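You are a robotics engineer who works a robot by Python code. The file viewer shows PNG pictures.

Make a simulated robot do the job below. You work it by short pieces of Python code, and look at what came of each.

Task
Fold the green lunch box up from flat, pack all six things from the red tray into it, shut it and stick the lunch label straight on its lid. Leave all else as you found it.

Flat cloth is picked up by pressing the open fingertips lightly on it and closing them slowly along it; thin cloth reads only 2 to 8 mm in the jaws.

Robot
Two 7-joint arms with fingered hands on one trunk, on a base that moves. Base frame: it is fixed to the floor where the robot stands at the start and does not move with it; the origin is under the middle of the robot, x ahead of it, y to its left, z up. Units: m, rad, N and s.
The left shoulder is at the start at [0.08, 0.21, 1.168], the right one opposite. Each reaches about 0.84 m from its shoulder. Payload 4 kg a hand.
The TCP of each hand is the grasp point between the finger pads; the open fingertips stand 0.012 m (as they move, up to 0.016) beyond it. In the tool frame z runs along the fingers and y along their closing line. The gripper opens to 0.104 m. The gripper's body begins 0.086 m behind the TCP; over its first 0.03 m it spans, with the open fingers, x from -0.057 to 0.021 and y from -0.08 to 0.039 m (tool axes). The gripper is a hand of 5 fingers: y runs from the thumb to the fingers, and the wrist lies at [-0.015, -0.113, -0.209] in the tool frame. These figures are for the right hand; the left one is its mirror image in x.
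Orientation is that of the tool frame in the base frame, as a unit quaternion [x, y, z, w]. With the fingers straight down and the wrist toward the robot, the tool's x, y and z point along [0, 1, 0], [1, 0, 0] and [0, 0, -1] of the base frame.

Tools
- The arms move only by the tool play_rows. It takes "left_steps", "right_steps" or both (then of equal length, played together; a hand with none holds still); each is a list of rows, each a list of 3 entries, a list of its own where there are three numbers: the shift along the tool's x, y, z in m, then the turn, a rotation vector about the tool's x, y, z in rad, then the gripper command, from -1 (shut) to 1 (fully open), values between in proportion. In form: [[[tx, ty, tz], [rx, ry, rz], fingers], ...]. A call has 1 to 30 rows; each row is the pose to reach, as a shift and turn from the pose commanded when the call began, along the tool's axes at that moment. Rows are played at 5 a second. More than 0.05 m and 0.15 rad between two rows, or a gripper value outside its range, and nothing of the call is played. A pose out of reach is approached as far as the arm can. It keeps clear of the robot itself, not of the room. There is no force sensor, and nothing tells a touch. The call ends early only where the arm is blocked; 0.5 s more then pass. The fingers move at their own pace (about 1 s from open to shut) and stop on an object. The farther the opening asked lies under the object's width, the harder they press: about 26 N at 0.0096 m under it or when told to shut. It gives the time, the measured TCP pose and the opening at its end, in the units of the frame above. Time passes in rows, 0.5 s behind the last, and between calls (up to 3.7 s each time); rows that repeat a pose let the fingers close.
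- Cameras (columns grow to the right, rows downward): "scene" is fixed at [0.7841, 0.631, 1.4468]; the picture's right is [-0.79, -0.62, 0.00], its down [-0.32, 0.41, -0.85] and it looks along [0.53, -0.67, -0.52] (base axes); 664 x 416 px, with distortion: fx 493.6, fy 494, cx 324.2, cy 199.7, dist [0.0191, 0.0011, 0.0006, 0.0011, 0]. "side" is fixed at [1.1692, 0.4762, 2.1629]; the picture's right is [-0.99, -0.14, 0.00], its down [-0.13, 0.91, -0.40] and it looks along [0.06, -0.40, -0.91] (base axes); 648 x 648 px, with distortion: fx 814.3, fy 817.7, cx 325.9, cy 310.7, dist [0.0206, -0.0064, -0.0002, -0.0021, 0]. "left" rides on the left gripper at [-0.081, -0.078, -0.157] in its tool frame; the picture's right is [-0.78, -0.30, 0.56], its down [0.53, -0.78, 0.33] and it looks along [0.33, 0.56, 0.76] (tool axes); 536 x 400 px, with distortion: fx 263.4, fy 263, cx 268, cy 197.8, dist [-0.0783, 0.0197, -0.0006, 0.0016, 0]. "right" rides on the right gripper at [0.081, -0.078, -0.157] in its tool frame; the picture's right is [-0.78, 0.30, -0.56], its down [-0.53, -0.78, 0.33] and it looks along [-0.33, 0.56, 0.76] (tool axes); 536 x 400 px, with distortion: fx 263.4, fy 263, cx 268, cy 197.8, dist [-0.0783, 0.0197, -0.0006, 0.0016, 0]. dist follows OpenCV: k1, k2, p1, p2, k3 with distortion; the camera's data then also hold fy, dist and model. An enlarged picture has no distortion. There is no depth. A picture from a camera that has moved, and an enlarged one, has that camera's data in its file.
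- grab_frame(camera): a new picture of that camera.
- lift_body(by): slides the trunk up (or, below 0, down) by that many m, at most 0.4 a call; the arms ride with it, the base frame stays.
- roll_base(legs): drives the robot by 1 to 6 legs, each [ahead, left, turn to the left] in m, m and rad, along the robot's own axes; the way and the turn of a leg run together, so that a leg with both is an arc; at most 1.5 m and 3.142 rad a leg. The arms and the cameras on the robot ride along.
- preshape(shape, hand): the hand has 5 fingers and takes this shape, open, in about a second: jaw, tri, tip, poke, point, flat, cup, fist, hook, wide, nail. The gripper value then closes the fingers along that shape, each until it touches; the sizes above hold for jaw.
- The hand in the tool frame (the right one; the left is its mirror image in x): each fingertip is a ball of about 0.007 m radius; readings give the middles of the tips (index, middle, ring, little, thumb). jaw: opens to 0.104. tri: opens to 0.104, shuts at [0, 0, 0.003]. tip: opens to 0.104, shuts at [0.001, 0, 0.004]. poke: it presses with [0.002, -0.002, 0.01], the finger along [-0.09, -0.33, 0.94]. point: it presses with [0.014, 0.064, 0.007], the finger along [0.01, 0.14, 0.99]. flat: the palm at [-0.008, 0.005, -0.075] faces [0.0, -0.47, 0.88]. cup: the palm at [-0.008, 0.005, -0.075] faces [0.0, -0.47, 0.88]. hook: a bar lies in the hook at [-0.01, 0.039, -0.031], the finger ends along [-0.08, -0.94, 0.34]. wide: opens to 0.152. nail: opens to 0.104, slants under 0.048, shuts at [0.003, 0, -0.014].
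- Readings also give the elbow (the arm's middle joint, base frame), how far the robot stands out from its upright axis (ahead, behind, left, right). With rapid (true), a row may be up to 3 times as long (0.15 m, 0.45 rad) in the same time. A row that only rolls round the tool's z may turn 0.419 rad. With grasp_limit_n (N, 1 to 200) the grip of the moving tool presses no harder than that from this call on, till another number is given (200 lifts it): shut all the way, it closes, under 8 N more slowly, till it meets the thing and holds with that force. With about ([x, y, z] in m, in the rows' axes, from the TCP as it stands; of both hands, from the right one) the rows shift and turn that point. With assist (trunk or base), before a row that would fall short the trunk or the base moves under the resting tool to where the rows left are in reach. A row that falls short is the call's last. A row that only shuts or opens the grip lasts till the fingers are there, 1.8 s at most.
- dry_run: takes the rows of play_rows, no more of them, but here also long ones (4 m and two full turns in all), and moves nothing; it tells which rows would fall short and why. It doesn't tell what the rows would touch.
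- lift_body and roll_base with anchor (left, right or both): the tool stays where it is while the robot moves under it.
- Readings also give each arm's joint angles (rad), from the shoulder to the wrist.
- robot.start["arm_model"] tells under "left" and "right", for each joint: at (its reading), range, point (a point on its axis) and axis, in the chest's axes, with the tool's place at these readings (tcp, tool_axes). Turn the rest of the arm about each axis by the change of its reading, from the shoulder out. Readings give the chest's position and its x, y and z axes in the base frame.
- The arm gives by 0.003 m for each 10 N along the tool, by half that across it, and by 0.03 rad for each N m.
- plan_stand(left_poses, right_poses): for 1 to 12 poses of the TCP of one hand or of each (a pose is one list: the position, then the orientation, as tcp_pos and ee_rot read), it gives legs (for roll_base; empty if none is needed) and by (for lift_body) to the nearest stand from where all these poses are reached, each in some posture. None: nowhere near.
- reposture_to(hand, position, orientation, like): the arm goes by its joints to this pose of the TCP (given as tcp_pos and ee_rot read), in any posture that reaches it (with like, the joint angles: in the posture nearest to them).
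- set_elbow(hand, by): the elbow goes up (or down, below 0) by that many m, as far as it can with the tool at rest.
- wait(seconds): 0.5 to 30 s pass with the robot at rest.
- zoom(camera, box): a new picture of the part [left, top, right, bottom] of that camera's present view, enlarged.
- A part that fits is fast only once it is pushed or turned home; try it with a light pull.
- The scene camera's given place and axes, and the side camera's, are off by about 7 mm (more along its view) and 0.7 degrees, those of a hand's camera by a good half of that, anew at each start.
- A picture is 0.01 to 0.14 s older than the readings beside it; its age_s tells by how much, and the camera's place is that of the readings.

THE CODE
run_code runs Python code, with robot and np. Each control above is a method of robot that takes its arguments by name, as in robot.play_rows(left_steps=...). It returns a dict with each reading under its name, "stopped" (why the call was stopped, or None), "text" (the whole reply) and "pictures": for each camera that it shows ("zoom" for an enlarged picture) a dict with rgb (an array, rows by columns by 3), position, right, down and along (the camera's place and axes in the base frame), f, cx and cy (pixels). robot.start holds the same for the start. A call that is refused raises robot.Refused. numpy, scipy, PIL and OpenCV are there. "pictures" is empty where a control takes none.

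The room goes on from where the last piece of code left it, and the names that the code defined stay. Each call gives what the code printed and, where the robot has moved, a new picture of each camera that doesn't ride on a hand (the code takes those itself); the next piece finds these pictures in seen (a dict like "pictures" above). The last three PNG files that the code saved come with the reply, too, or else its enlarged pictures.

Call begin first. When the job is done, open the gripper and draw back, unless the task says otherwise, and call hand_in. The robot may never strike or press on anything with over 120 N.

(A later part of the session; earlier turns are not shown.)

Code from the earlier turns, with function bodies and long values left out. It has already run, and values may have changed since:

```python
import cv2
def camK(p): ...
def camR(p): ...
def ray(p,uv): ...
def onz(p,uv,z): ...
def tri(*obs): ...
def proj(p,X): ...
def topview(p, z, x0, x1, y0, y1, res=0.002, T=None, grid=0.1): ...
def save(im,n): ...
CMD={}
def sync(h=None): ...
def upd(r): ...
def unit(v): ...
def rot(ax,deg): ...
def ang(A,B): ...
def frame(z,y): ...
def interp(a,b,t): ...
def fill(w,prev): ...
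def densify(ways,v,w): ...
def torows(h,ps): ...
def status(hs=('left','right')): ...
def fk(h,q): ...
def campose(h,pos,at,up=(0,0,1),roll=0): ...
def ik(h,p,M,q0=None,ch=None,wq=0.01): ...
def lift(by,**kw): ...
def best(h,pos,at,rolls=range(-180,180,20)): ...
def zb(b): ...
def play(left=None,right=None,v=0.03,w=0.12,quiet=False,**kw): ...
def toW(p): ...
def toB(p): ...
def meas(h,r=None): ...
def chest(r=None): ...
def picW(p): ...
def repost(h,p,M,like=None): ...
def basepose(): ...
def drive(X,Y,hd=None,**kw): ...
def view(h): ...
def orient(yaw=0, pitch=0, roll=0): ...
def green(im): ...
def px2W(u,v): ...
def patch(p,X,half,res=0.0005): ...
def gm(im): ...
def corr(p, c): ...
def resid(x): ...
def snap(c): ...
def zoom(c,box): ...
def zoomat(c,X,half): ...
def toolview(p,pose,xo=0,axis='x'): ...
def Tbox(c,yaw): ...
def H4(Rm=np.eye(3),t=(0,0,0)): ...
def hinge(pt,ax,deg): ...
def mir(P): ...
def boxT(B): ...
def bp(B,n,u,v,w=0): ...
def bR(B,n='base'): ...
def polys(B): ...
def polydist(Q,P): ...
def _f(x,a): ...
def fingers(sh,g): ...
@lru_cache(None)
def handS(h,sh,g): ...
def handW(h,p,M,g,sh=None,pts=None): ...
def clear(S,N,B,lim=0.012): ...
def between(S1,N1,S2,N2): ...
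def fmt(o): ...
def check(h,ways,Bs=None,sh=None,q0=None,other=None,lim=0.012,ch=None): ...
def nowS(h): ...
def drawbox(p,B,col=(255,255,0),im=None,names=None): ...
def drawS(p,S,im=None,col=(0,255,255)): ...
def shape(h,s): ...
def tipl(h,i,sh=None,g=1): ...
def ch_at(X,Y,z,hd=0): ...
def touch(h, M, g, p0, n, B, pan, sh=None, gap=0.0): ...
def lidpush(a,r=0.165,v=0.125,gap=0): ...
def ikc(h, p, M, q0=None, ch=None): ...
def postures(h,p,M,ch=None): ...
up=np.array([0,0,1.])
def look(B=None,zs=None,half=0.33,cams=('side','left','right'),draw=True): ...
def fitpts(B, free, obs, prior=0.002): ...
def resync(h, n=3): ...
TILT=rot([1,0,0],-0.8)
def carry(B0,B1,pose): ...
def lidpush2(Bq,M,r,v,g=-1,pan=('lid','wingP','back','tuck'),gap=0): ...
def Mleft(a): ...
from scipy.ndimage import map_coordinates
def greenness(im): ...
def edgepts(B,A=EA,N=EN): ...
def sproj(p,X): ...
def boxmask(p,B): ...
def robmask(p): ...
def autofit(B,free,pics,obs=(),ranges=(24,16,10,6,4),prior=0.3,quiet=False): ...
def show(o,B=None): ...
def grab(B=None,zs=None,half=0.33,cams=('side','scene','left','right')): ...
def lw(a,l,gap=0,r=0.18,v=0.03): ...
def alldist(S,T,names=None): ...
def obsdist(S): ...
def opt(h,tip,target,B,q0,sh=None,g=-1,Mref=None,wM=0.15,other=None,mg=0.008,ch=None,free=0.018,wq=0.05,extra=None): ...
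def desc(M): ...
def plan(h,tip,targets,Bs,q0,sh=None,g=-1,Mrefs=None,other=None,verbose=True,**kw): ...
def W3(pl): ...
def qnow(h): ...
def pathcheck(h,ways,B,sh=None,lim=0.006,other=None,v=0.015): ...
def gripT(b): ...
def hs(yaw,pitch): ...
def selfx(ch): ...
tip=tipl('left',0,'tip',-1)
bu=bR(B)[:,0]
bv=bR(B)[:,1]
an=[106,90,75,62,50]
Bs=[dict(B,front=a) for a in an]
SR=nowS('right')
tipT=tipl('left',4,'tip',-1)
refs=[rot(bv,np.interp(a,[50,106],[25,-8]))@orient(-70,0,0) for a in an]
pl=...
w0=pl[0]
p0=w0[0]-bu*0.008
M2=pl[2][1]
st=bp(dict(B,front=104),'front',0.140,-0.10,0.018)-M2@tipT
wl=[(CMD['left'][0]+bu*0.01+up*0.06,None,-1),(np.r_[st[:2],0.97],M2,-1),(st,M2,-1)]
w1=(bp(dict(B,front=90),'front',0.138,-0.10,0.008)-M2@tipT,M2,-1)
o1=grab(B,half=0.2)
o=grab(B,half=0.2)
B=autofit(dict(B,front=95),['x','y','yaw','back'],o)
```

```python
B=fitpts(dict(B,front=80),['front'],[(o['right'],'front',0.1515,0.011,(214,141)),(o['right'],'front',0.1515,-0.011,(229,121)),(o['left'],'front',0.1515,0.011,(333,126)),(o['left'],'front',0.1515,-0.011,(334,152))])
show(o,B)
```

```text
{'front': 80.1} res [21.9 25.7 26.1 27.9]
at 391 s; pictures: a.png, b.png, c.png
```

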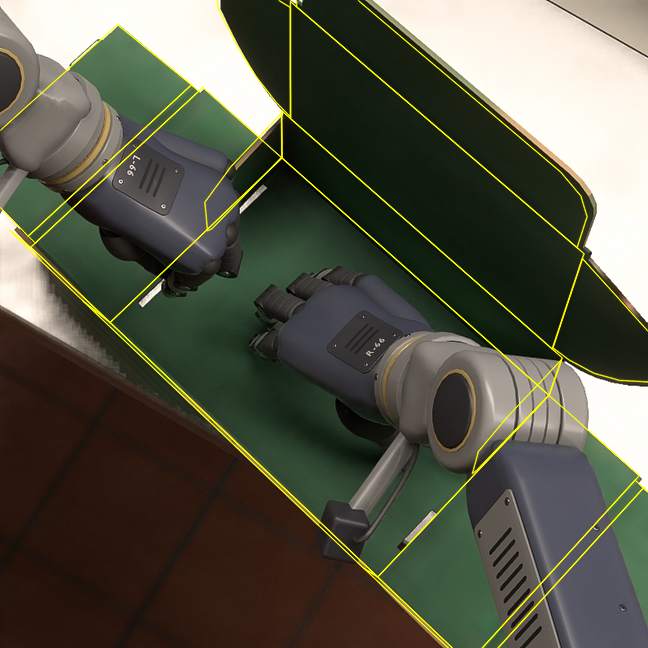

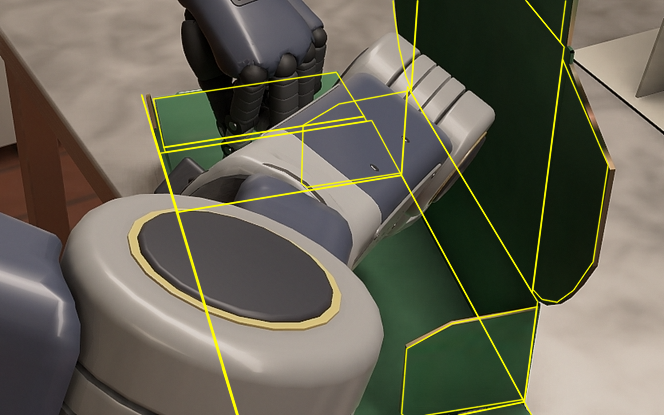

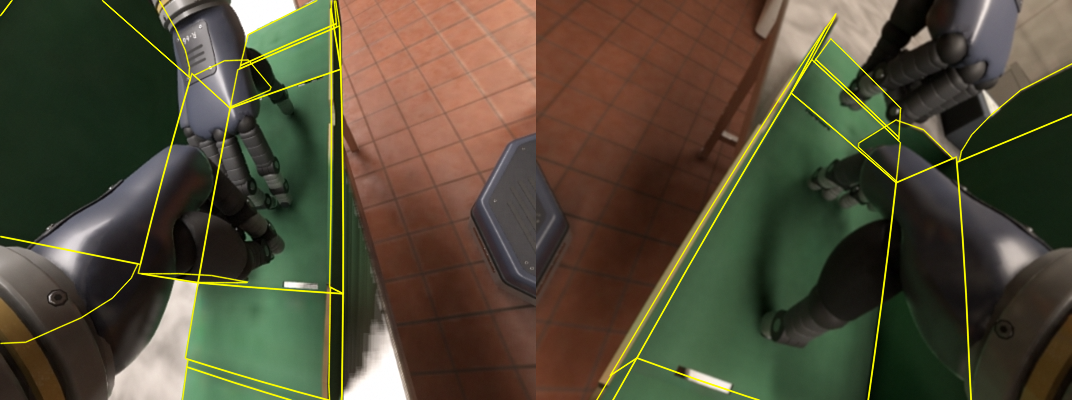

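```python
SR=nowS('right')
an=[72,90,106,120]; Bs=[dict(B,front=a) for a in an]
pl=plan('left',tip,[bp(b,'front',0.134,-0.06,-0.010) for b in Bs],Bs,qnow('left'),'tip',-1,orient(-45,30,0),other=SR,extra=selfx(chest()))
w0=pl[0]; p0=w0[0]+bu*0.01
wl=[(CMD['left'][0]+up*0.04,None,-1),(np.r_[p0[:2]+bu[:2]*0.015,0.96],w0[1],-1),(p0+bu*0.01,w0[1],-1)]
if pathcheck('left',wl,B,'tip',other=SR,lim=0.005):
    play(left=wl,v=0.02); play(left=W3(pl),v=0.008); o1=grab(B,half=0.2)
    play(left=W3(pl[-2::-1]),v=0.012); o=grab(B,half=0.2)
    B=autofit(dict(B,front=86),['x','y','yaw','back'],o); show(o,B); save(drawbox(o1['right'],dict(B,front=118)),'b.png')
```

```text
0 z[ 0.57 -0.38 -0.72] y[ 0.36 -0.68  0.64] q [-0.1 -0.2  0.3  1.7  1.4 -1.  -1.7] c0.00 front:index1-1 ('index2', 'index1', 68)
1 z[ 0.58 -0.38 -0.72] y[ 0.36 -0.67  0.65] q [-0.1 -0.1  0.3  1.7  1.4 -1.  -1.7] c0.00 front:index2+1 ('index2', 'index0', 52)
2 z[ 0.59 -0.38 -0.71] y[ 0.36 -0.67  0.65] q [-0.1 -0.1  0.3  1.6  1.4 -0.9 -1.7] c0.00 front:index2+1 ('index2', 'index0', 39)
3 z[ 0.59 -0.38 -0.71] y[ 0.36 -0.67  0.65] q [-0.1 -0.   0.3  1.6  1.3 -0.9 -1.7] c0.00 front:index2+1 ('index2', 'index1', 27)
path left clear  q_end [ 0.9 -0.3 -0.5  1.7  1.3 -1.2 -1.8]
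left p [-0.0387  0.711   0.9004] err mm [ 0.2 -1.   0.2] deg 0.2 open 0.0001 q [ 1.08 -0.28 -0.65  1.74  1.22 -1.25 -1.82]
left p [0.0228 0.6964 0.9061] err mm [-1.1 -1.1  2.5] deg 0.4 open 0.0001 q [ 1.   -0.03 -0.86  1.59  1.33 -0.96 -1.71]
left p [-0.0184  0.7069  0.9015] err mm [ 1.  -0.6  1.3] deg 0.1 open 0.0001 q [ 1.04 -0.21 -0.71  1.7   1.24 -1.15 -1.78]
x=0.0720 y=0.6155 yaw=-193.1(0.0) back=87.0(0.1) | n [82, 46, 156, 141] med 0.76
at 403 s; pictures: scene, side, a.png, c.png, b.png
```

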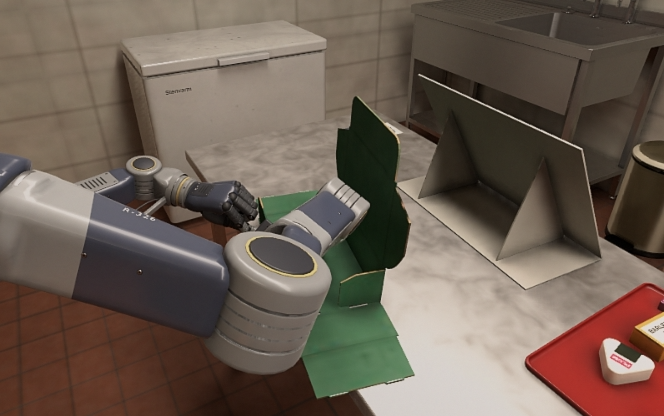

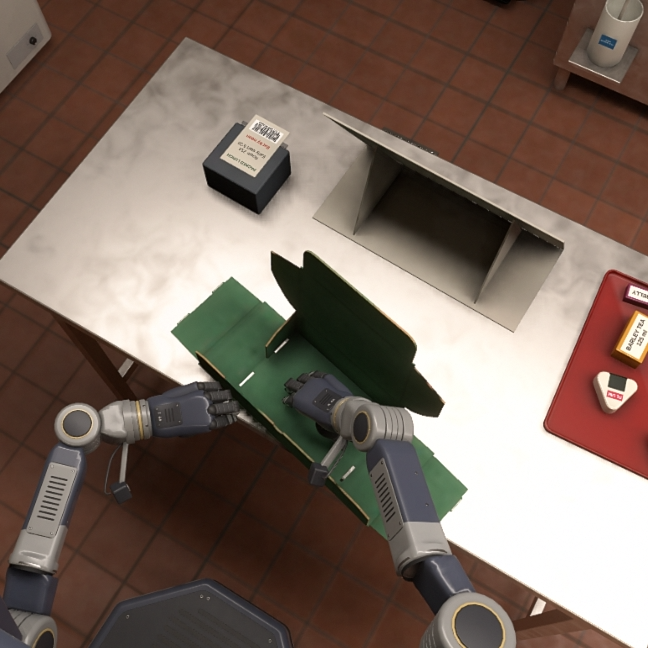

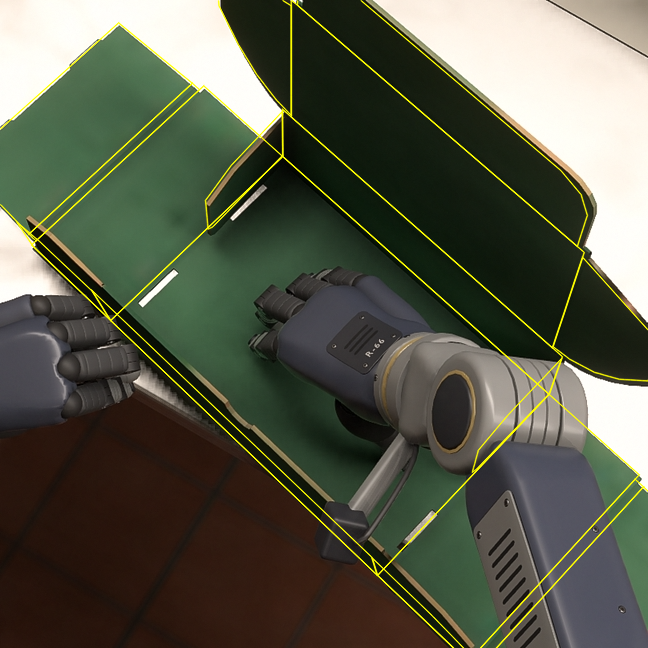

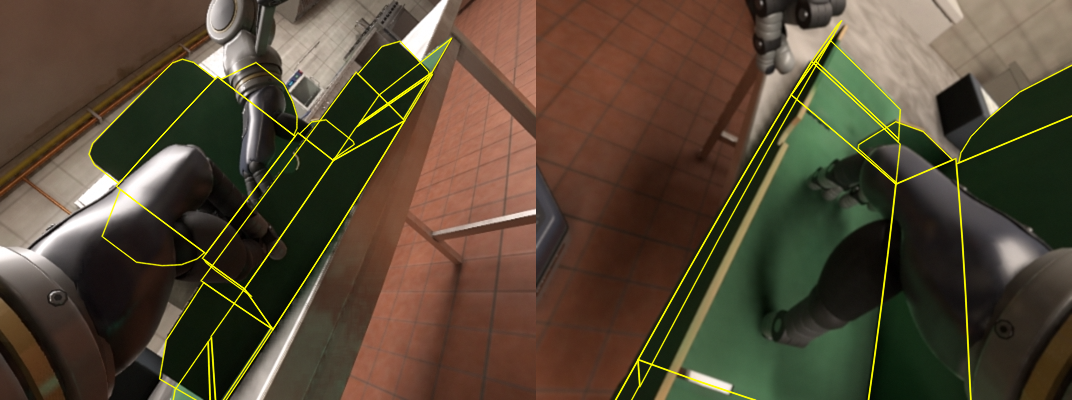

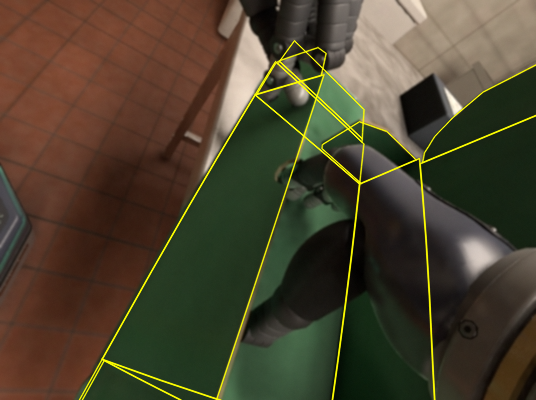

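```python
def brown(im):
    f=cv2.GaussianBlur(im.astype(np.float32),(0,0),0.7); return np.clip((f[...,0]-f[...,2])/(f.sum(2)+40)*8,0,1)*np.clip((f[...,1]-0.72*f[...,0])/(f[...,0]+10)*10,0,1)*np.clip((f[...,0]-0.8*f[...,1])/(f[...,1]+10)*10,0,1)
def scan(B,key,vals,pics,pan,a,b,n=40):
    # which hinge angle puts the cut edge a-b of panel `pan` on a brown line
    sc_=[]
    pics=list(pics.values()) if isinstance(pics,dict) else pics
    for p in pics:
        if 'BR' not in p: p['BR']=brown(p['rgb'])
    for v in vals:
        T=boxT(dict(B,**{key:v}))[pan]; X=(np.c_[np.linspace(a,b,n),np.full(n,-0.001),np.ones(n)]@T.T)[:,:3]; row=[]
        for p in pics:
            uv,ok=sproj(p,X); row.append((map_coordinates(p['BR'],[uv[:,1],uv[:,0]],order=1,mode='constant')*ok).mean())
        sc_.append(row)
    sc_=np.array(sc_); out=[]
    for j,p in enumerate(pics):
        s=sc_[:,j]; w=np.maximum(s-0.6*s.max(),0); out.append((p['cam'],round(float((w*vals).sum()/(w.sum()+1e-9)),1),round(float(s.max()),2)))
    print(key,out); return out
scan(B,'front',np.arange(70,115,0.5),o,'front',(0.1515,-0.11),(0.1515,0.11));
save(np.uint8(np.hstack([o['right']['BR'],o['left']['BR']])*255),'a.png')
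```

```text
front [('side', 90.6, 0.5), ('scene', 80.0, 0.33), ('left', 95.8, 0.3), ('right', 90.0, 0.64)]
at 403 s; pictures: a.png
```

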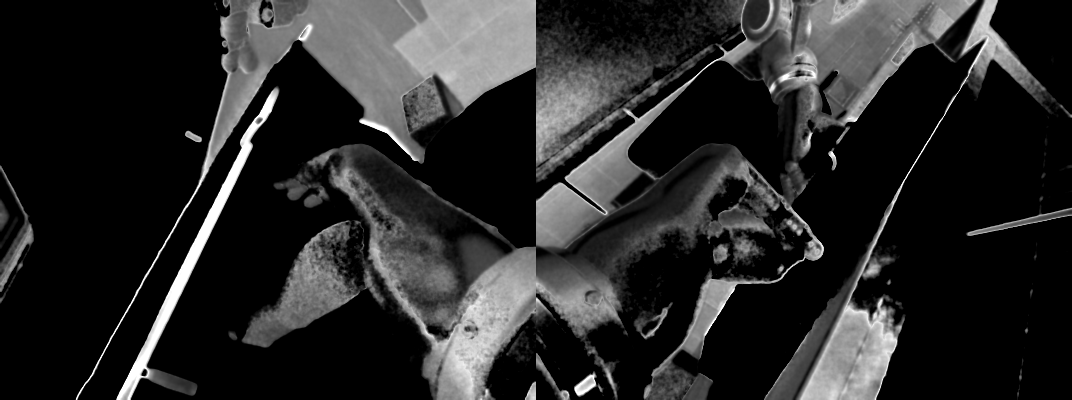

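```python
B['front']=90; bu=bR(B)[:,0]; bv=bR(B)[:,1]
Mh=orient(B['yaw']+270)@TILT
pa=CMD['right'][0]+up*0.02; ph=bp(B,'base',0.0635,0.025,0.012)
print(fmt(clear(*handW('right',ph,Mh,1),B,0.02)))
play(left=[(CMD['left'][0]+bu*0.03,None),(bp(B,'base',0.13,-0.19,0.05),None)],right=[(pa,Mh),(ph+up*0.006,Mh)],v=0.01)
play(right=[(ph-up*0.008,Mh)],v=0.005)
o=grab(B,half=0.2); B=autofit(B,['x','y','yaw','back'],o); r_=scan(B,'front',np.arange(70,115,0.5),o,'front',(0.1515,-0.11),(0.1515,0.11)); show(o,B)
an=[0,20,45,70,90,110,125,137]
Bs=[dict(B,feN=a,front=88) for a in an]; SR=nowS('right')
pl=plan('left',tip,[bp(b,'feN',0.113,-0.178,-0.010) for b in Bs],Bs,qnow('left'),'tip',-1,orient(-62,35,0),other=SR,extra=selfx(chest()))
```

```text
base:middle2+2 front:index0-1 table:middle2+4
left p [-0.0091  0.8306  0.9029] err mm [2.5 0.6 0.9] deg 0.2 open 0.0001 q [ 1.13  0.05 -0.56  1.54  1.4  -1.4  -1.78]
right p [0.0045 0.6036 0.8709] err mm [ 0.  -1.9  0.9] deg 0.2 open 0.1038 q [ 0.53  1.25 -1.86  1.37  1.71 -0.66 -0.67]
right p [0.0046 0.6058 0.863 ] err mm [0.1 0.3 7. ] deg 1.1 open 0.1034 q [ 0.53  1.23 -1.88  1.35  1.73 -0.63 -0.7 ]
x=0.0719 y=0.6158 yaw=-193.1(0.0) back=86.9(0.1) | n [62, 48, 169, 108] med 1.15
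front [('side', 85.3, 0.53), ('scene', 76.5, 0.35), ('left', 94.9, 0.31), ('right', 87.7, 0.58)]
0 z[ 0.45 -0.55 -0.7 ] y[ 0.34 -0.63  0.7 ] q [ 1.   0.3 -0.7  1.2  1.7 -1.3 -1.8] c0.00 feN:index2+1 ('index2', 'index1', 127)
1 z[ 0.45 -0.54 -0.71] y[ 0.34 -0.63  0.7 ] q [ 1.   0.4 -0.7  1.1  1.7 -1.3 -1.8] c0.00 feN:index2+1 ('index2', 'middle1', 124)
2 z[ 0.46 -0.53 -0.71] y[ 0.35 -0.63  0.69] q [ 0.9  0.4 -0.7  1.1  1.7 -1.2 -1.8] c0.00 feN:index2+1 ('index2', 'middle1', 113)
3 z[ 0.46 -0.53 -0.71] y[ 0.35 -0.63  0.69] q [ 0.8  0.4 -0.7  1.1  1.7 -1.1 -1.8] c0.00 feN:index1+0 ('index1', 'middle1', 96)
4 z[ 0.43 -0.58 -0.69] y[ 0.35 -0.6   0.72] q [ 0.8  0.4 -0.7  1.1  1.8 -1.1 -1.8] c0.00 feN:index1+0 ('index2', 'ring1', 78)
5 z[ 0.38 -0.64 -0.67] y[ 0.38 -0.55  0.74] q [ 0.7  0.4 -0.7  1.   1.8 -1.1 -1.7] c0.00 feN:index1+1 ('index2', 'ring1', 58)
6 z[ 0.32 -0.68 -0.65] y[ 0.41 -0.52  0.75] q [ 0.7  0.4 -0.7  1.   1.9 -1.1 -1.7] c0.00 feN:index2+1 ('index2', 'ring1', 42)
7 z[ 0.21 -0.71 -0.67] y[ 0.36 -0.58  0.73] q [ 0.6  0.5 -0.7  0.9  1.9 -1.2 -1.7] c0.00 feN:index2+1 ('index2', 'ring1', 32)
at 411 s; pictures: scene, side, a.png, b.png, c.png
```

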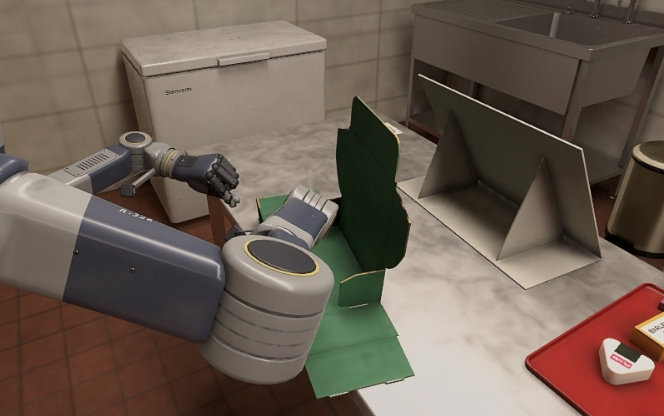

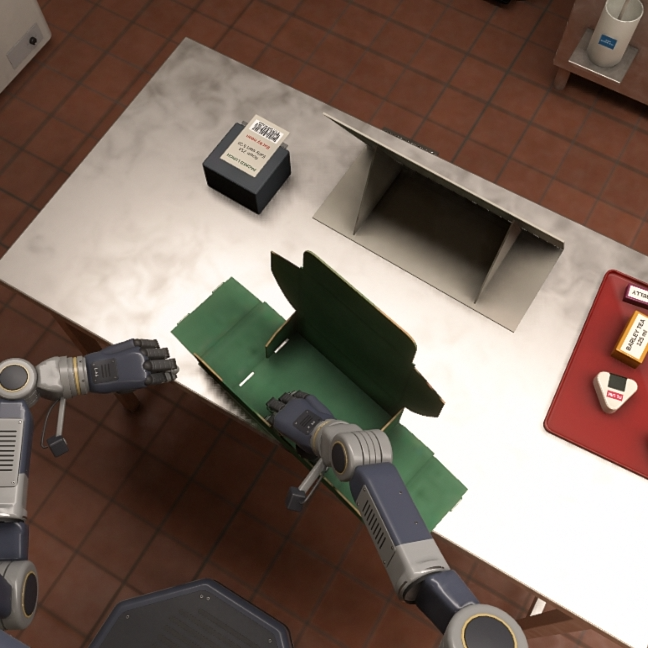

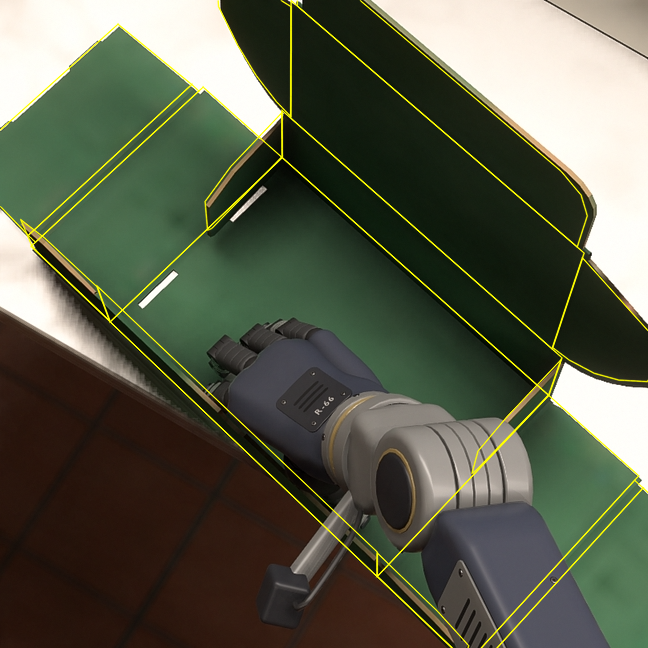

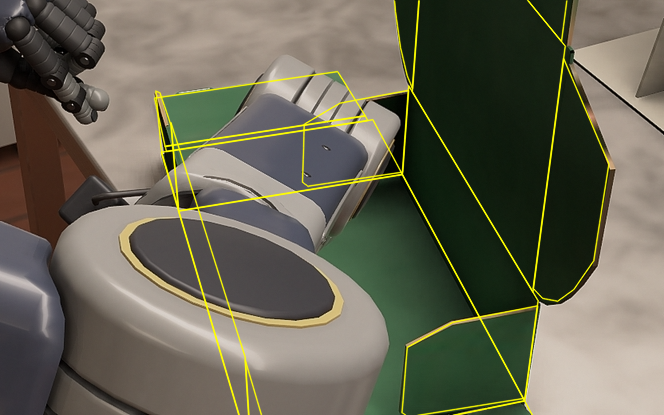

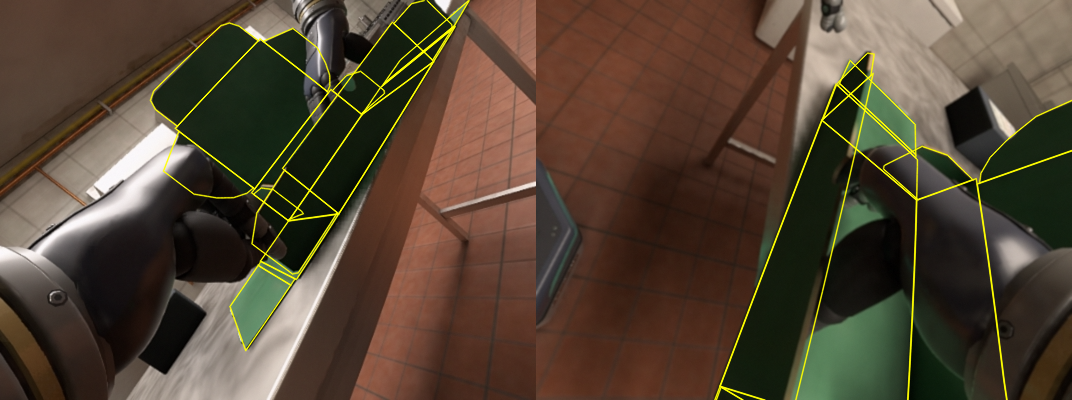

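```python
w0=pl[0]
play(left=[(w0[0]+bu*0.02,w0[1],-1)],v=0.015); play(left=W3(pl[:3]),v=0.006)
o=grab(B,half=0.2); B1=autofit(dict(B,front=88,feN=42),['x','y','yaw','back'],o); show(o,B1)
```

```text
left p [0.0061 0.8248 0.8839] err mm [1.4 0.6 0.8] deg 0.3 open 0.0001 q [ 1.03  0.25 -0.59  1.25  1.58 -1.44 -1.77]
left p [0.0659 0.8002 0.8851] err mm [1.4 0.1 0.3] deg 0.6 open 0.0001 q [ 0.86  0.39 -0.65  1.11  1.7  -1.23 -1.78]
x=0.0725 y=0.6159 yaw=-193.1(0.0) back=87.1(0.1) | n [70, 49, 164, 92] med 1.23
at 418 s; pictures: scene, side, a.png, b.png, c.png
```

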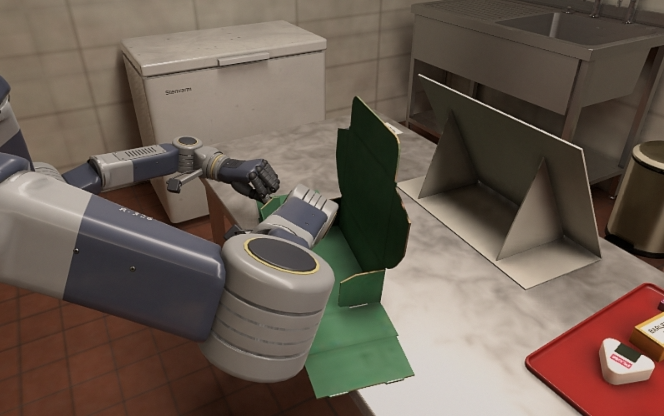

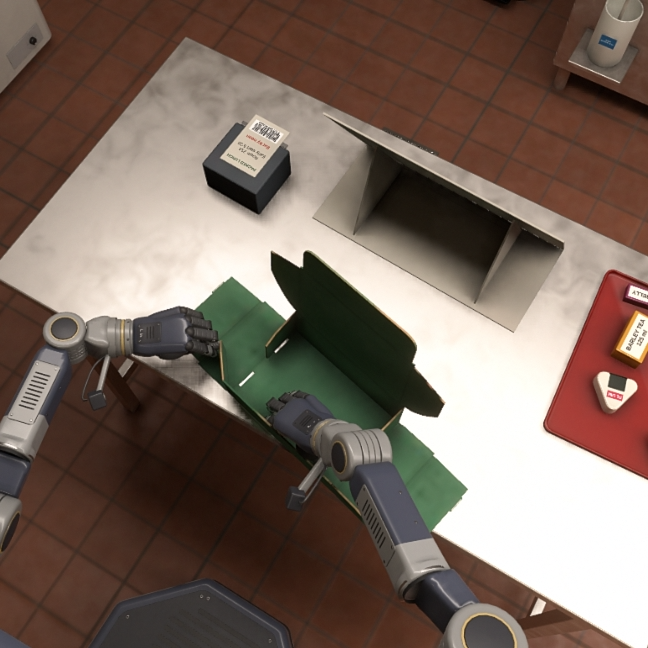

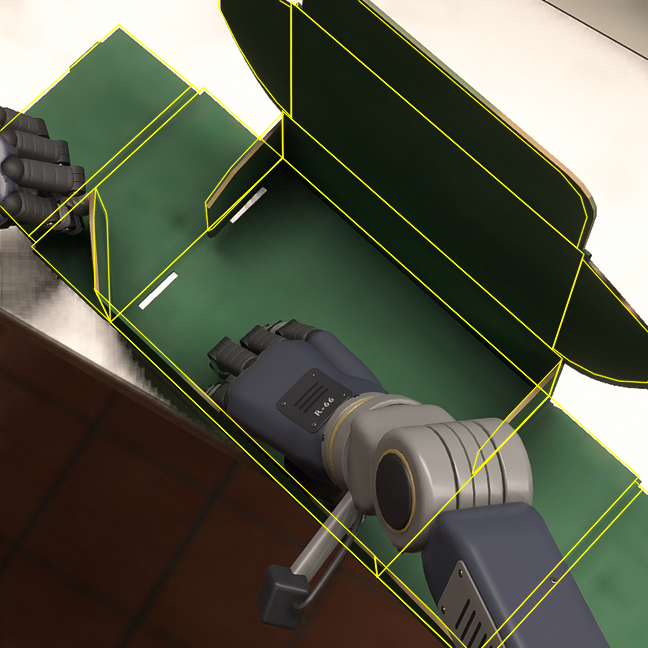

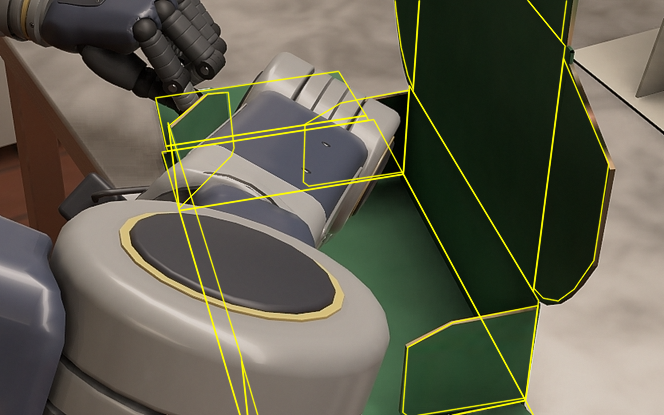

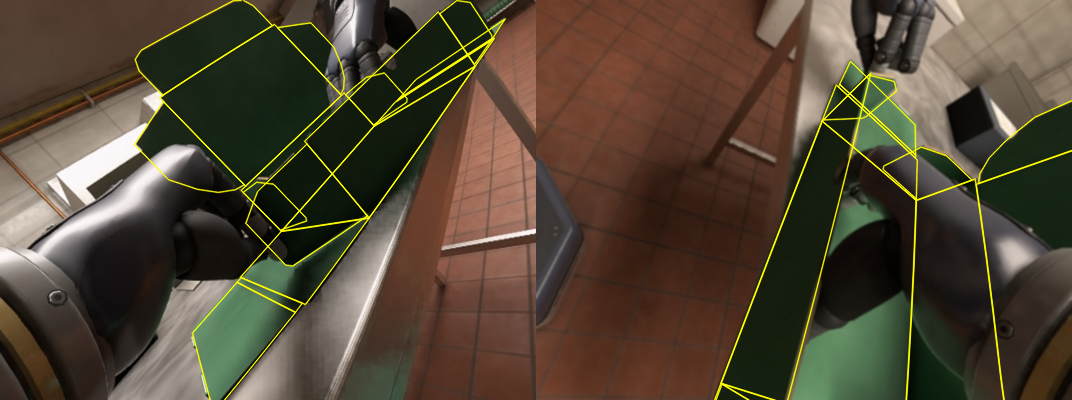

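```python
play(left=W3(pl[3:]),v=0.007); o1=grab(B,half=0.2,cams=('side',))
play(left=W3(pl[-2:2:-1]),v=0.012); play(left=[(CMD['left'][0]-bv*0.035+up*0.005,None)])
o=grab(B,half=0.2); B=autofit(dict(B,feN=92,front=88),['x','y','yaw','back'],o)
scan(B,'feN',np.arange(60,120,0.5),o,'feN',(0.149,-0.125),(0.146,-0.169)); scan(B,'beN',np.arange(60,120,0.5),o,'beN',(-0.149,-0.125),(-0.146,-0.169)); scan(B,'beP',np.arange(60,120,0.5),o,'beP',(-0.149,0.125),(-0.146,0.169))
show(o,B); save(np.hstack([o1['side']['rgb'],o['side']['rgb']]),'b.png')
```

```text
left p [0.0608 0.7136 0.8816] err mm [ 1.2 -1.5 -1.7] deg 0.2 open 0.0001 q [ 0.62  0.48 -0.66  0.93  1.85 -1.26 -1.66]
left p [0.0794 0.7769 0.8866] err mm [ 2.5 -1.   1.2] deg 0.3 open 0.0001 q [ 0.79  0.4  -0.65  1.1   1.71 -1.15 -1.76]
left p [0.0864 0.8102 0.8906] err mm [ 1.5 -1.8  0.2] deg 0.3 open 0.0001 q [ 0.8   0.47 -0.62  1.03  1.74 -1.22 -1.78]
x=0.0715 y=0.6154 yaw=-193.1(0.0) back=86.9(0.1) | n [58, 48, 153, 87] med 0.81
feN [('side', 91.5, 0.76), ('scene', 91.2, 0.76), ('left', 106.1, 0.68), ('right', 76.6, 0.87)]
beN [('side', 99.8, 0.64), ('scene', 93.3, 0.53), ('left', 63.1, 0.68), ('right', 91.6, 0.97)]
beP [('side', 90.0, 0.9), ('scene', 91.5, 0.99), ('left', 75.2, 0.27), ('right', 0.0, 0.0)]
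at 429 s; pictures: scene, side, a.png, c.png, b.png
```

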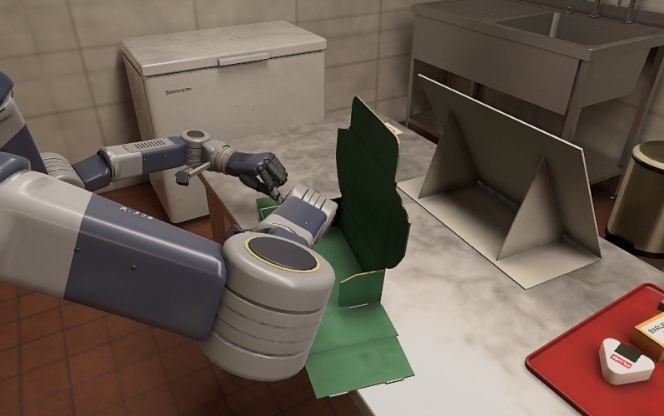

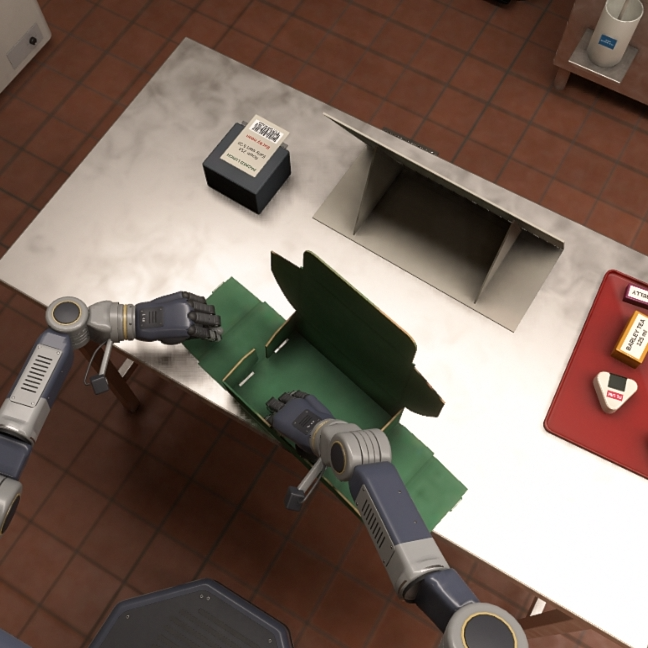

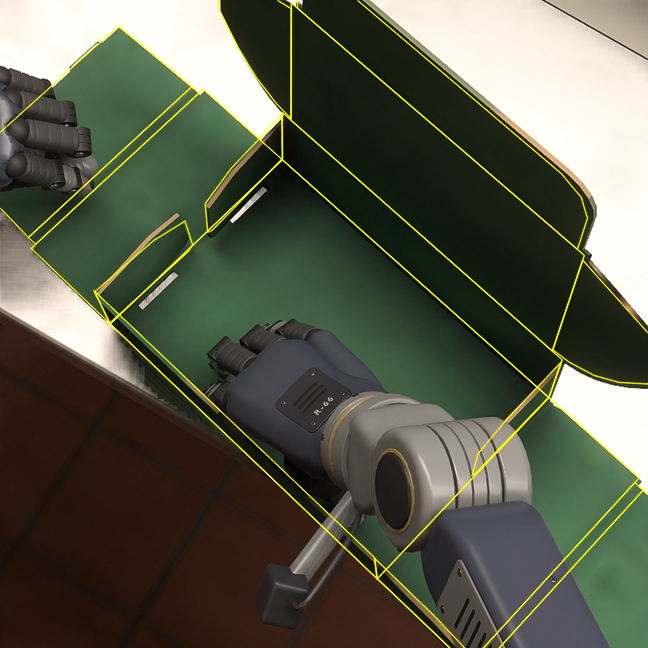

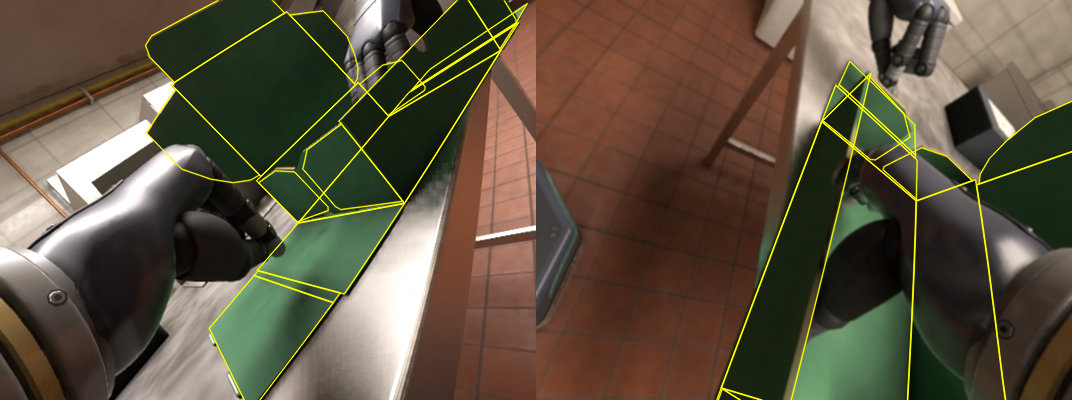

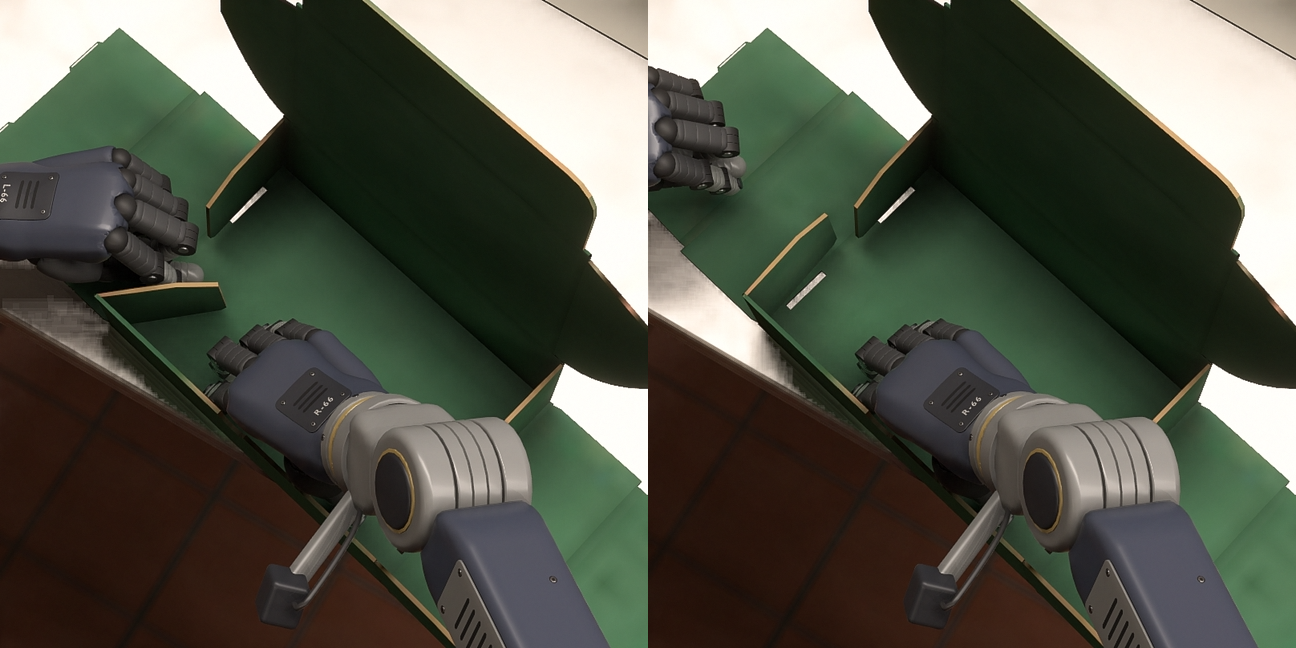

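```python
b=dict(B,feN=143); ex=(bp(b,'feN',0.113,-0.178,-0.010)-pl[-1][1]@tip,pl[-1][1],-1)
print(fmt(clear(*handW('left',*ex),b,0.008)),between(*handW('left',*ex),*SR))
play(left=W3(pl[3:])+[ex,ex],v=0.008)
play(left=W3(pl[:2:-1]),v=0.012); play(left=[(CMD['left'][0]-bv*0.035+up*0.005,None)])
o=grab(B,half=0.2); show(o,dict(B,feN=92))
```

```text
front:thumb0+4 feN:index2+1 ('index2', 'ring1', 27)
left p [0.0545 0.7099 0.8846] err mm [ 0.2 -1.1  1.4] deg 0.3 open 0.0001 q [ 0.65  0.46 -0.69  0.97  1.84 -1.24 -1.64]
left p [0.0785 0.7749 0.8859] err mm [ 1.6 -3.   0.5] deg 0.1 open 0.0001 q [ 0.8   0.4  -0.68  1.11  1.71 -1.14 -1.76]
left p [0.0861 0.8119 0.8908] err mm [ 1.2 -0.1  0.4] deg 0.1 open 0.0001 q [ 0.82  0.47 -0.64  1.03  1.74 -1.21 -1.78]
at 439 s; pictures: scene, side, a.png, b.png, c.png
```

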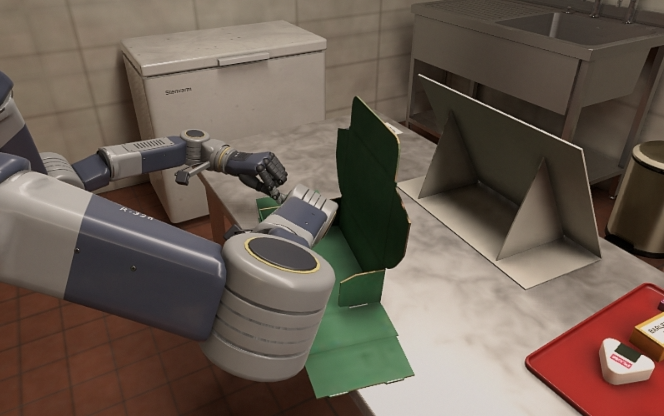

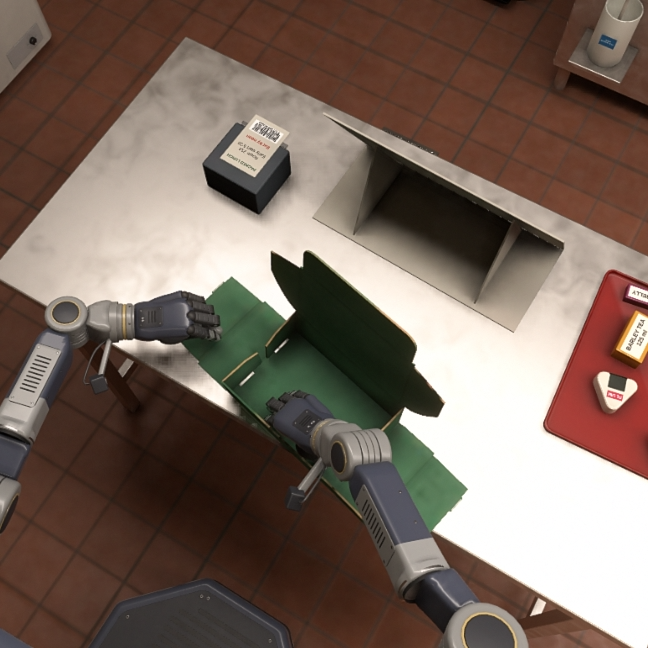

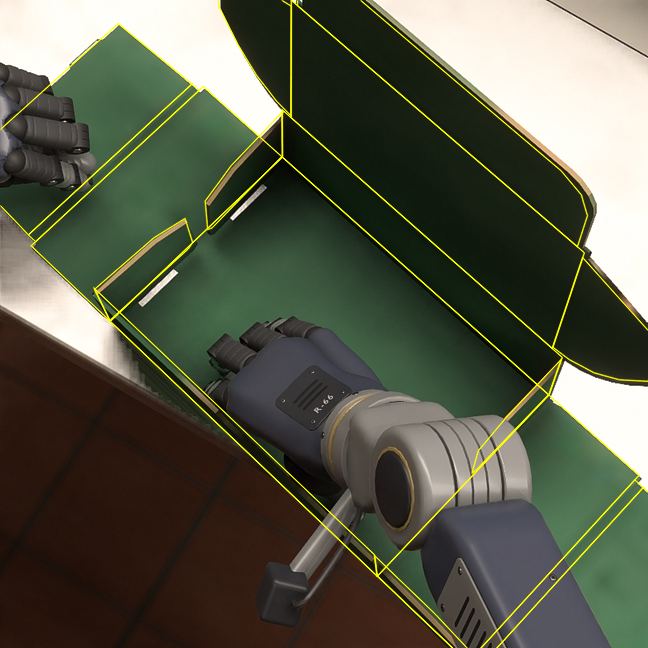

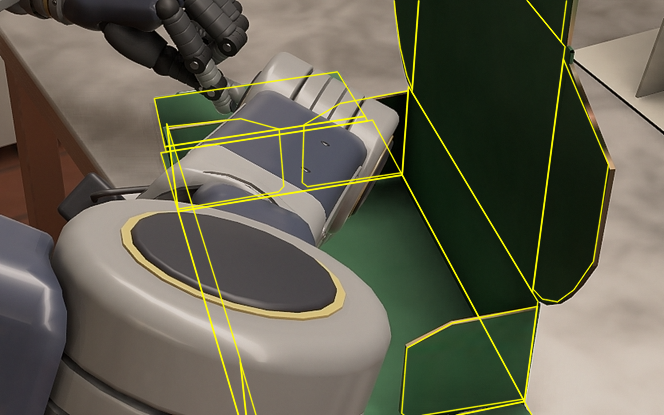

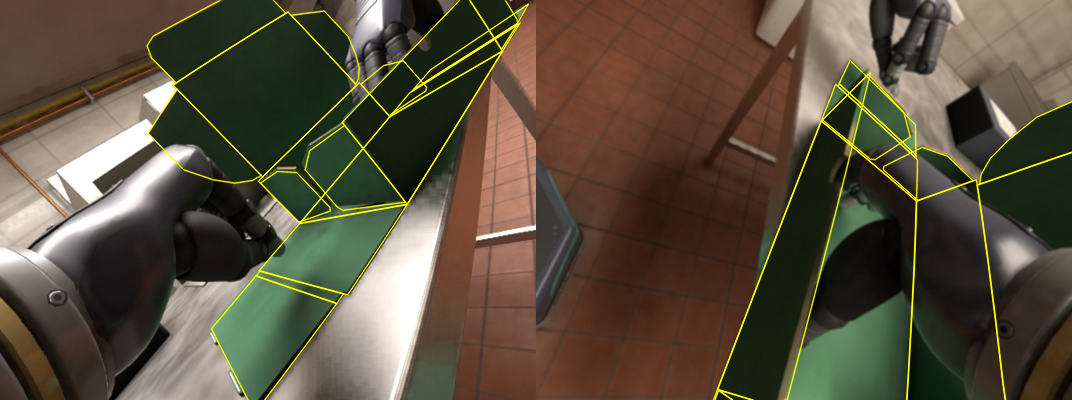

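```python
B.update(feN=92,front=89,beN=93,beP=91)
play(right=[(CMD['right'][0]+up*0.02-bu*0.005,None),(CMD['right'][0]+up*0.11-bu*0.005,None),(bp(B,'base',0.13,0.24,0.12),orient(55,20))],left=[(CMD['left'][0]+up*0.03,None),(CMD['left'][0]+up*0.09,None)],v=0.02)
shape('left','jaw'); shape('right','tip'); play(left=[(None,None,0.6)],right=[(None,None,-1)],quiet=True); resync(['left','right'])
Mh=orient(B['yaw']+90)@TILT; ph=bp(B,'base',0.0635,-0.035,0.012); pm=ph-bu*0.012
wl=[(pm+up*0.11-bv*0.05,Mh,0.6),(pm+up*0.09,Mh,0.6),(pm+up*0.01,Mh,0.6),(ph+up*0.006,Mh,0.6)]
pathcheck('left',wl,B,lim=0.008)
SL=handW('left',ph,Mh,0.6,None,ik('left',ph,Mh)[3])
an=[0,20,45,70,90,110,125,142]
Bs=[dict(B,feP=a,front=88) for a in an]; tip=tipl('right',0,'tip',-1)
pl=plan('right',tip,[bp(b,'feP',0.113,0.178,-0.010) for b in Bs],Bs,qnow('right'),'tip',-1,orient(50,35,0),other=SL,extra=selfx(chest()))
```

```text
left p [0.086  0.8102 0.9819] err mm [ 1.1 -1.8  1.5] deg 0.3 open 0.0001 q [ 0.87  0.51 -0.66  1.3   1.67 -1.22 -1.47]
right p [-0.1089  0.411   0.9716] err mm [ 0.5 -0.1 -0.4] deg 0.4 open 0.0983 q [ 1.76  1.23 -1.95  2.02  1.93 -0.67 -1.06]
path left base:thumb2@21/22+8 front:index0@21/22+0  q_end [ 0.4  0.9 -1.1  1.   1.4 -1.4 -1.4]
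0 z[ 0.28  0.82 -0.5 ] y[0.3  0.42 0.86] q [ 1.5  0.6 -1.7  1.1  2.4 -1.4 -2. ] c0.02 feP:thumb2-1 ('index2', 'middle1', 143)
1 z[ 0.41  0.81 -0.41] y[0.23 0.35 0.91] q [ 1.4  0.4 -1.5  1.   2.4 -1.4 -2.1] c0.00 feP:index2+1 ('index2', 'middle1', 140)
2 z[ 0.43  0.79 -0.44] y[0.25 0.36 0.9 ] q [ 1.3  0.5 -1.4  0.9  2.4 -1.4 -2.1] c0.00 feP:index2+1 ('index2', 'middle1', 129)
3 z[ 0.43  0.77 -0.46] y[0.27 0.38 0.89] q [ 1.2  0.5 -1.3  0.9  2.4 -1.3 -2.1] c0.00 feP:index2+1 ('index2', 'middle1', 112)
4 z[ 0.42  0.75 -0.51] y[0.28 0.43 0.86] q [ 1.2  0.5 -1.3  1.   2.4 -1.2 -2. ] c0.00 feP:index2+1 ('index2', 'ring1', 94)
5 z[ 0.41  0.75 -0.52] y[0.28 0.44 0.85] q [ 1.1  0.5 -1.4  1.   2.4 -1.1 -2. ] c0.00 feP:index2+1 ('index2', 'ring1', 74)
6 z[ 0.43  0.73 -0.53] y[0.26 0.46 0.85] q [ 1.1  0.4 -1.4  1.1  2.3 -1.1 -2.1] c0.00 feP:index2+1 beP:ring1+8 ('index2', 'ring1', 59)
7 z[ 0.43  0.71 -0.55] y[0.31 0.46 0.83] q [ 1.2  0.4 -1.4  1.2  2.3 -1.  -2. ] c0.00 feP:index2+1 beP:little0+8 ('index2', 'middle1', 43)
at 455 s; pictures: scene, side
```

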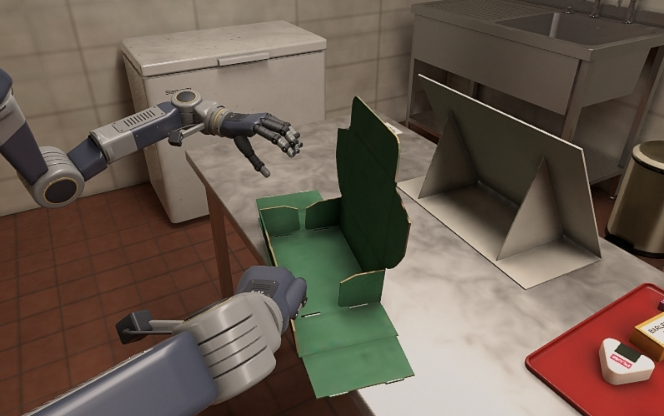

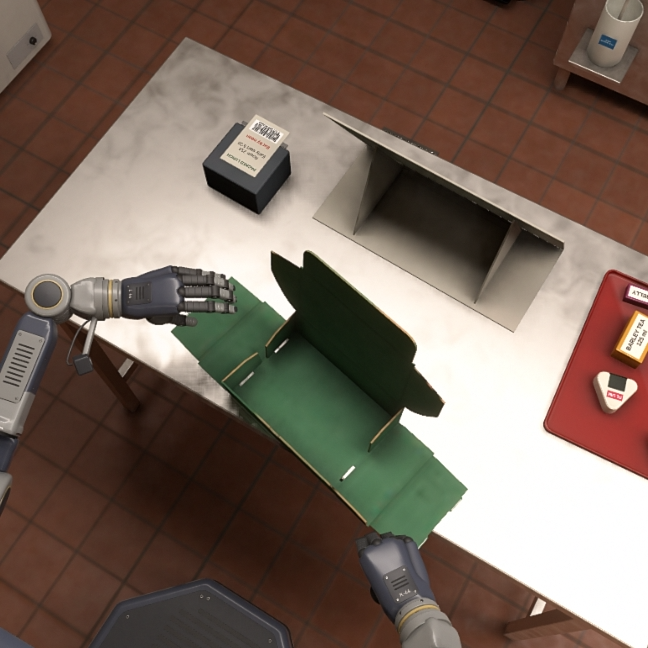

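```python
play(left=wl,v=0.02); play(left=[(ph-up*0.008,Mh)],v=0.005)
w0=pl[0]; wr=[(w0[0]+bu*0.04+bv*0.02+up*0.03,w0[1],-1),(w0[0]+bu*0.015,w0[1],-1)]
if pathcheck('right',wr,B,other=SL):
    play(right=wr,v=0.02); play(right=W3(pl[:3]),v=0.006)
    o=grab(B,half=0.2); B1=autofit(dict(B,front=88,feP=42),['x','y','yaw','back'],o); show(o,B1)
```

```text
left p [0.0192 0.6645 0.8698] err mm [ 1.6  0.6 -0.2] deg 0.5 open 0.0809 q [ 0.37  0.87 -1.06  1.06  1.36 -1.42 -1.35]
left p [0.0189 0.6626 0.8629] err mm [ 1.3 -1.3  6.9] deg 0.6 open 0.0796 q [ 0.36  0.86 -1.05  1.04  1.36 -1.4  -1.37]
path right feP:middle1@10/11+2  q_end [ 1.6  0.6 -1.8  1.1  2.5 -1.3 -2. ]
at 461 s; pictures: scene, side
```

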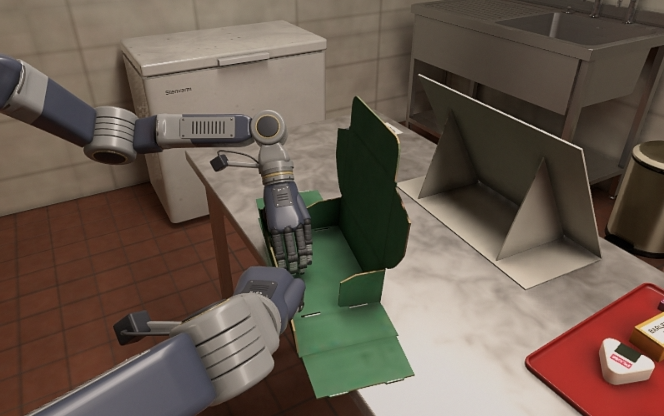

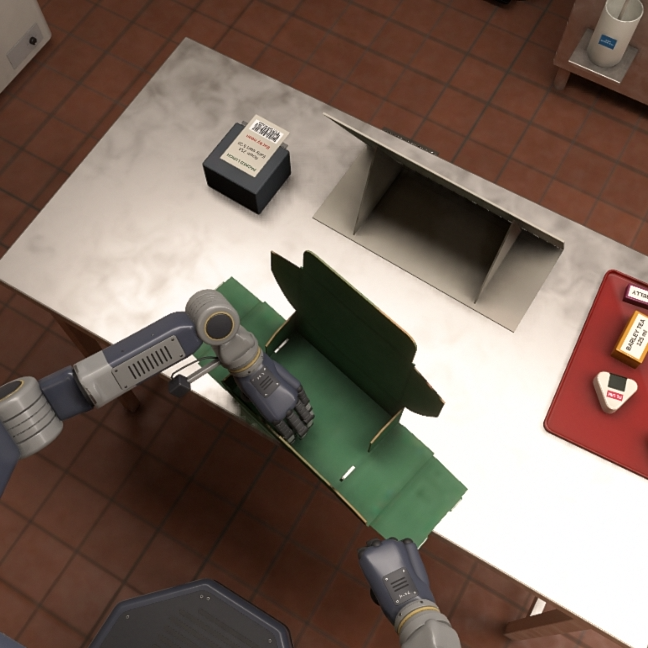

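```python
M1=pl[1][1]; w0=(bp(Bs[0],'feP',0.113,0.178,-0.010)-M1@tip,M1,-1)
wr=[(w0[0]+bu*0.04+bv*0.02+up*0.03,w0[1],-1),(w0[0]+bu*0.015+bv*0.004,w0[1],-1)]
pathcheck('right',wr,B,other=SL); print(fmt(clear(*handW('right',*w0),B)))
play(right=wr,v=0.02); play(right=[w0]+W3(pl[1:3]),v=0.006)
o=grab(B,half=0.2); B1=autofit(dict(B,front=88,feP=42),['x','y','yaw','back'],o); show(o,B1)
```

```text
path right clear  q_end [ 1.6  0.6 -1.9  1.1  2.7 -1.3 -2.2]
feP:thumb2-2
right p [-0.0725  0.4547  0.8798] err mm [-1.4  1.1  0.2] deg 0.4 open 0.0 q [ 1.67  0.54 -1.88  1.1   2.59 -1.36 -2.16]
right p [-0.013   0.4547  0.8818] err mm [-2.2  1.   0.5] deg 0.6 open 0.0 q [ 1.34  0.47 -1.44  0.96  2.44 -1.36 -2.07]
x=0.0727 y=0.6161 yaw=-193.1(0.0) back=87.1(0.1) | n [82, 121, 80, 165] med 1.22
at 467 s; pictures: scene, side, a.png, b.png, c.png
```

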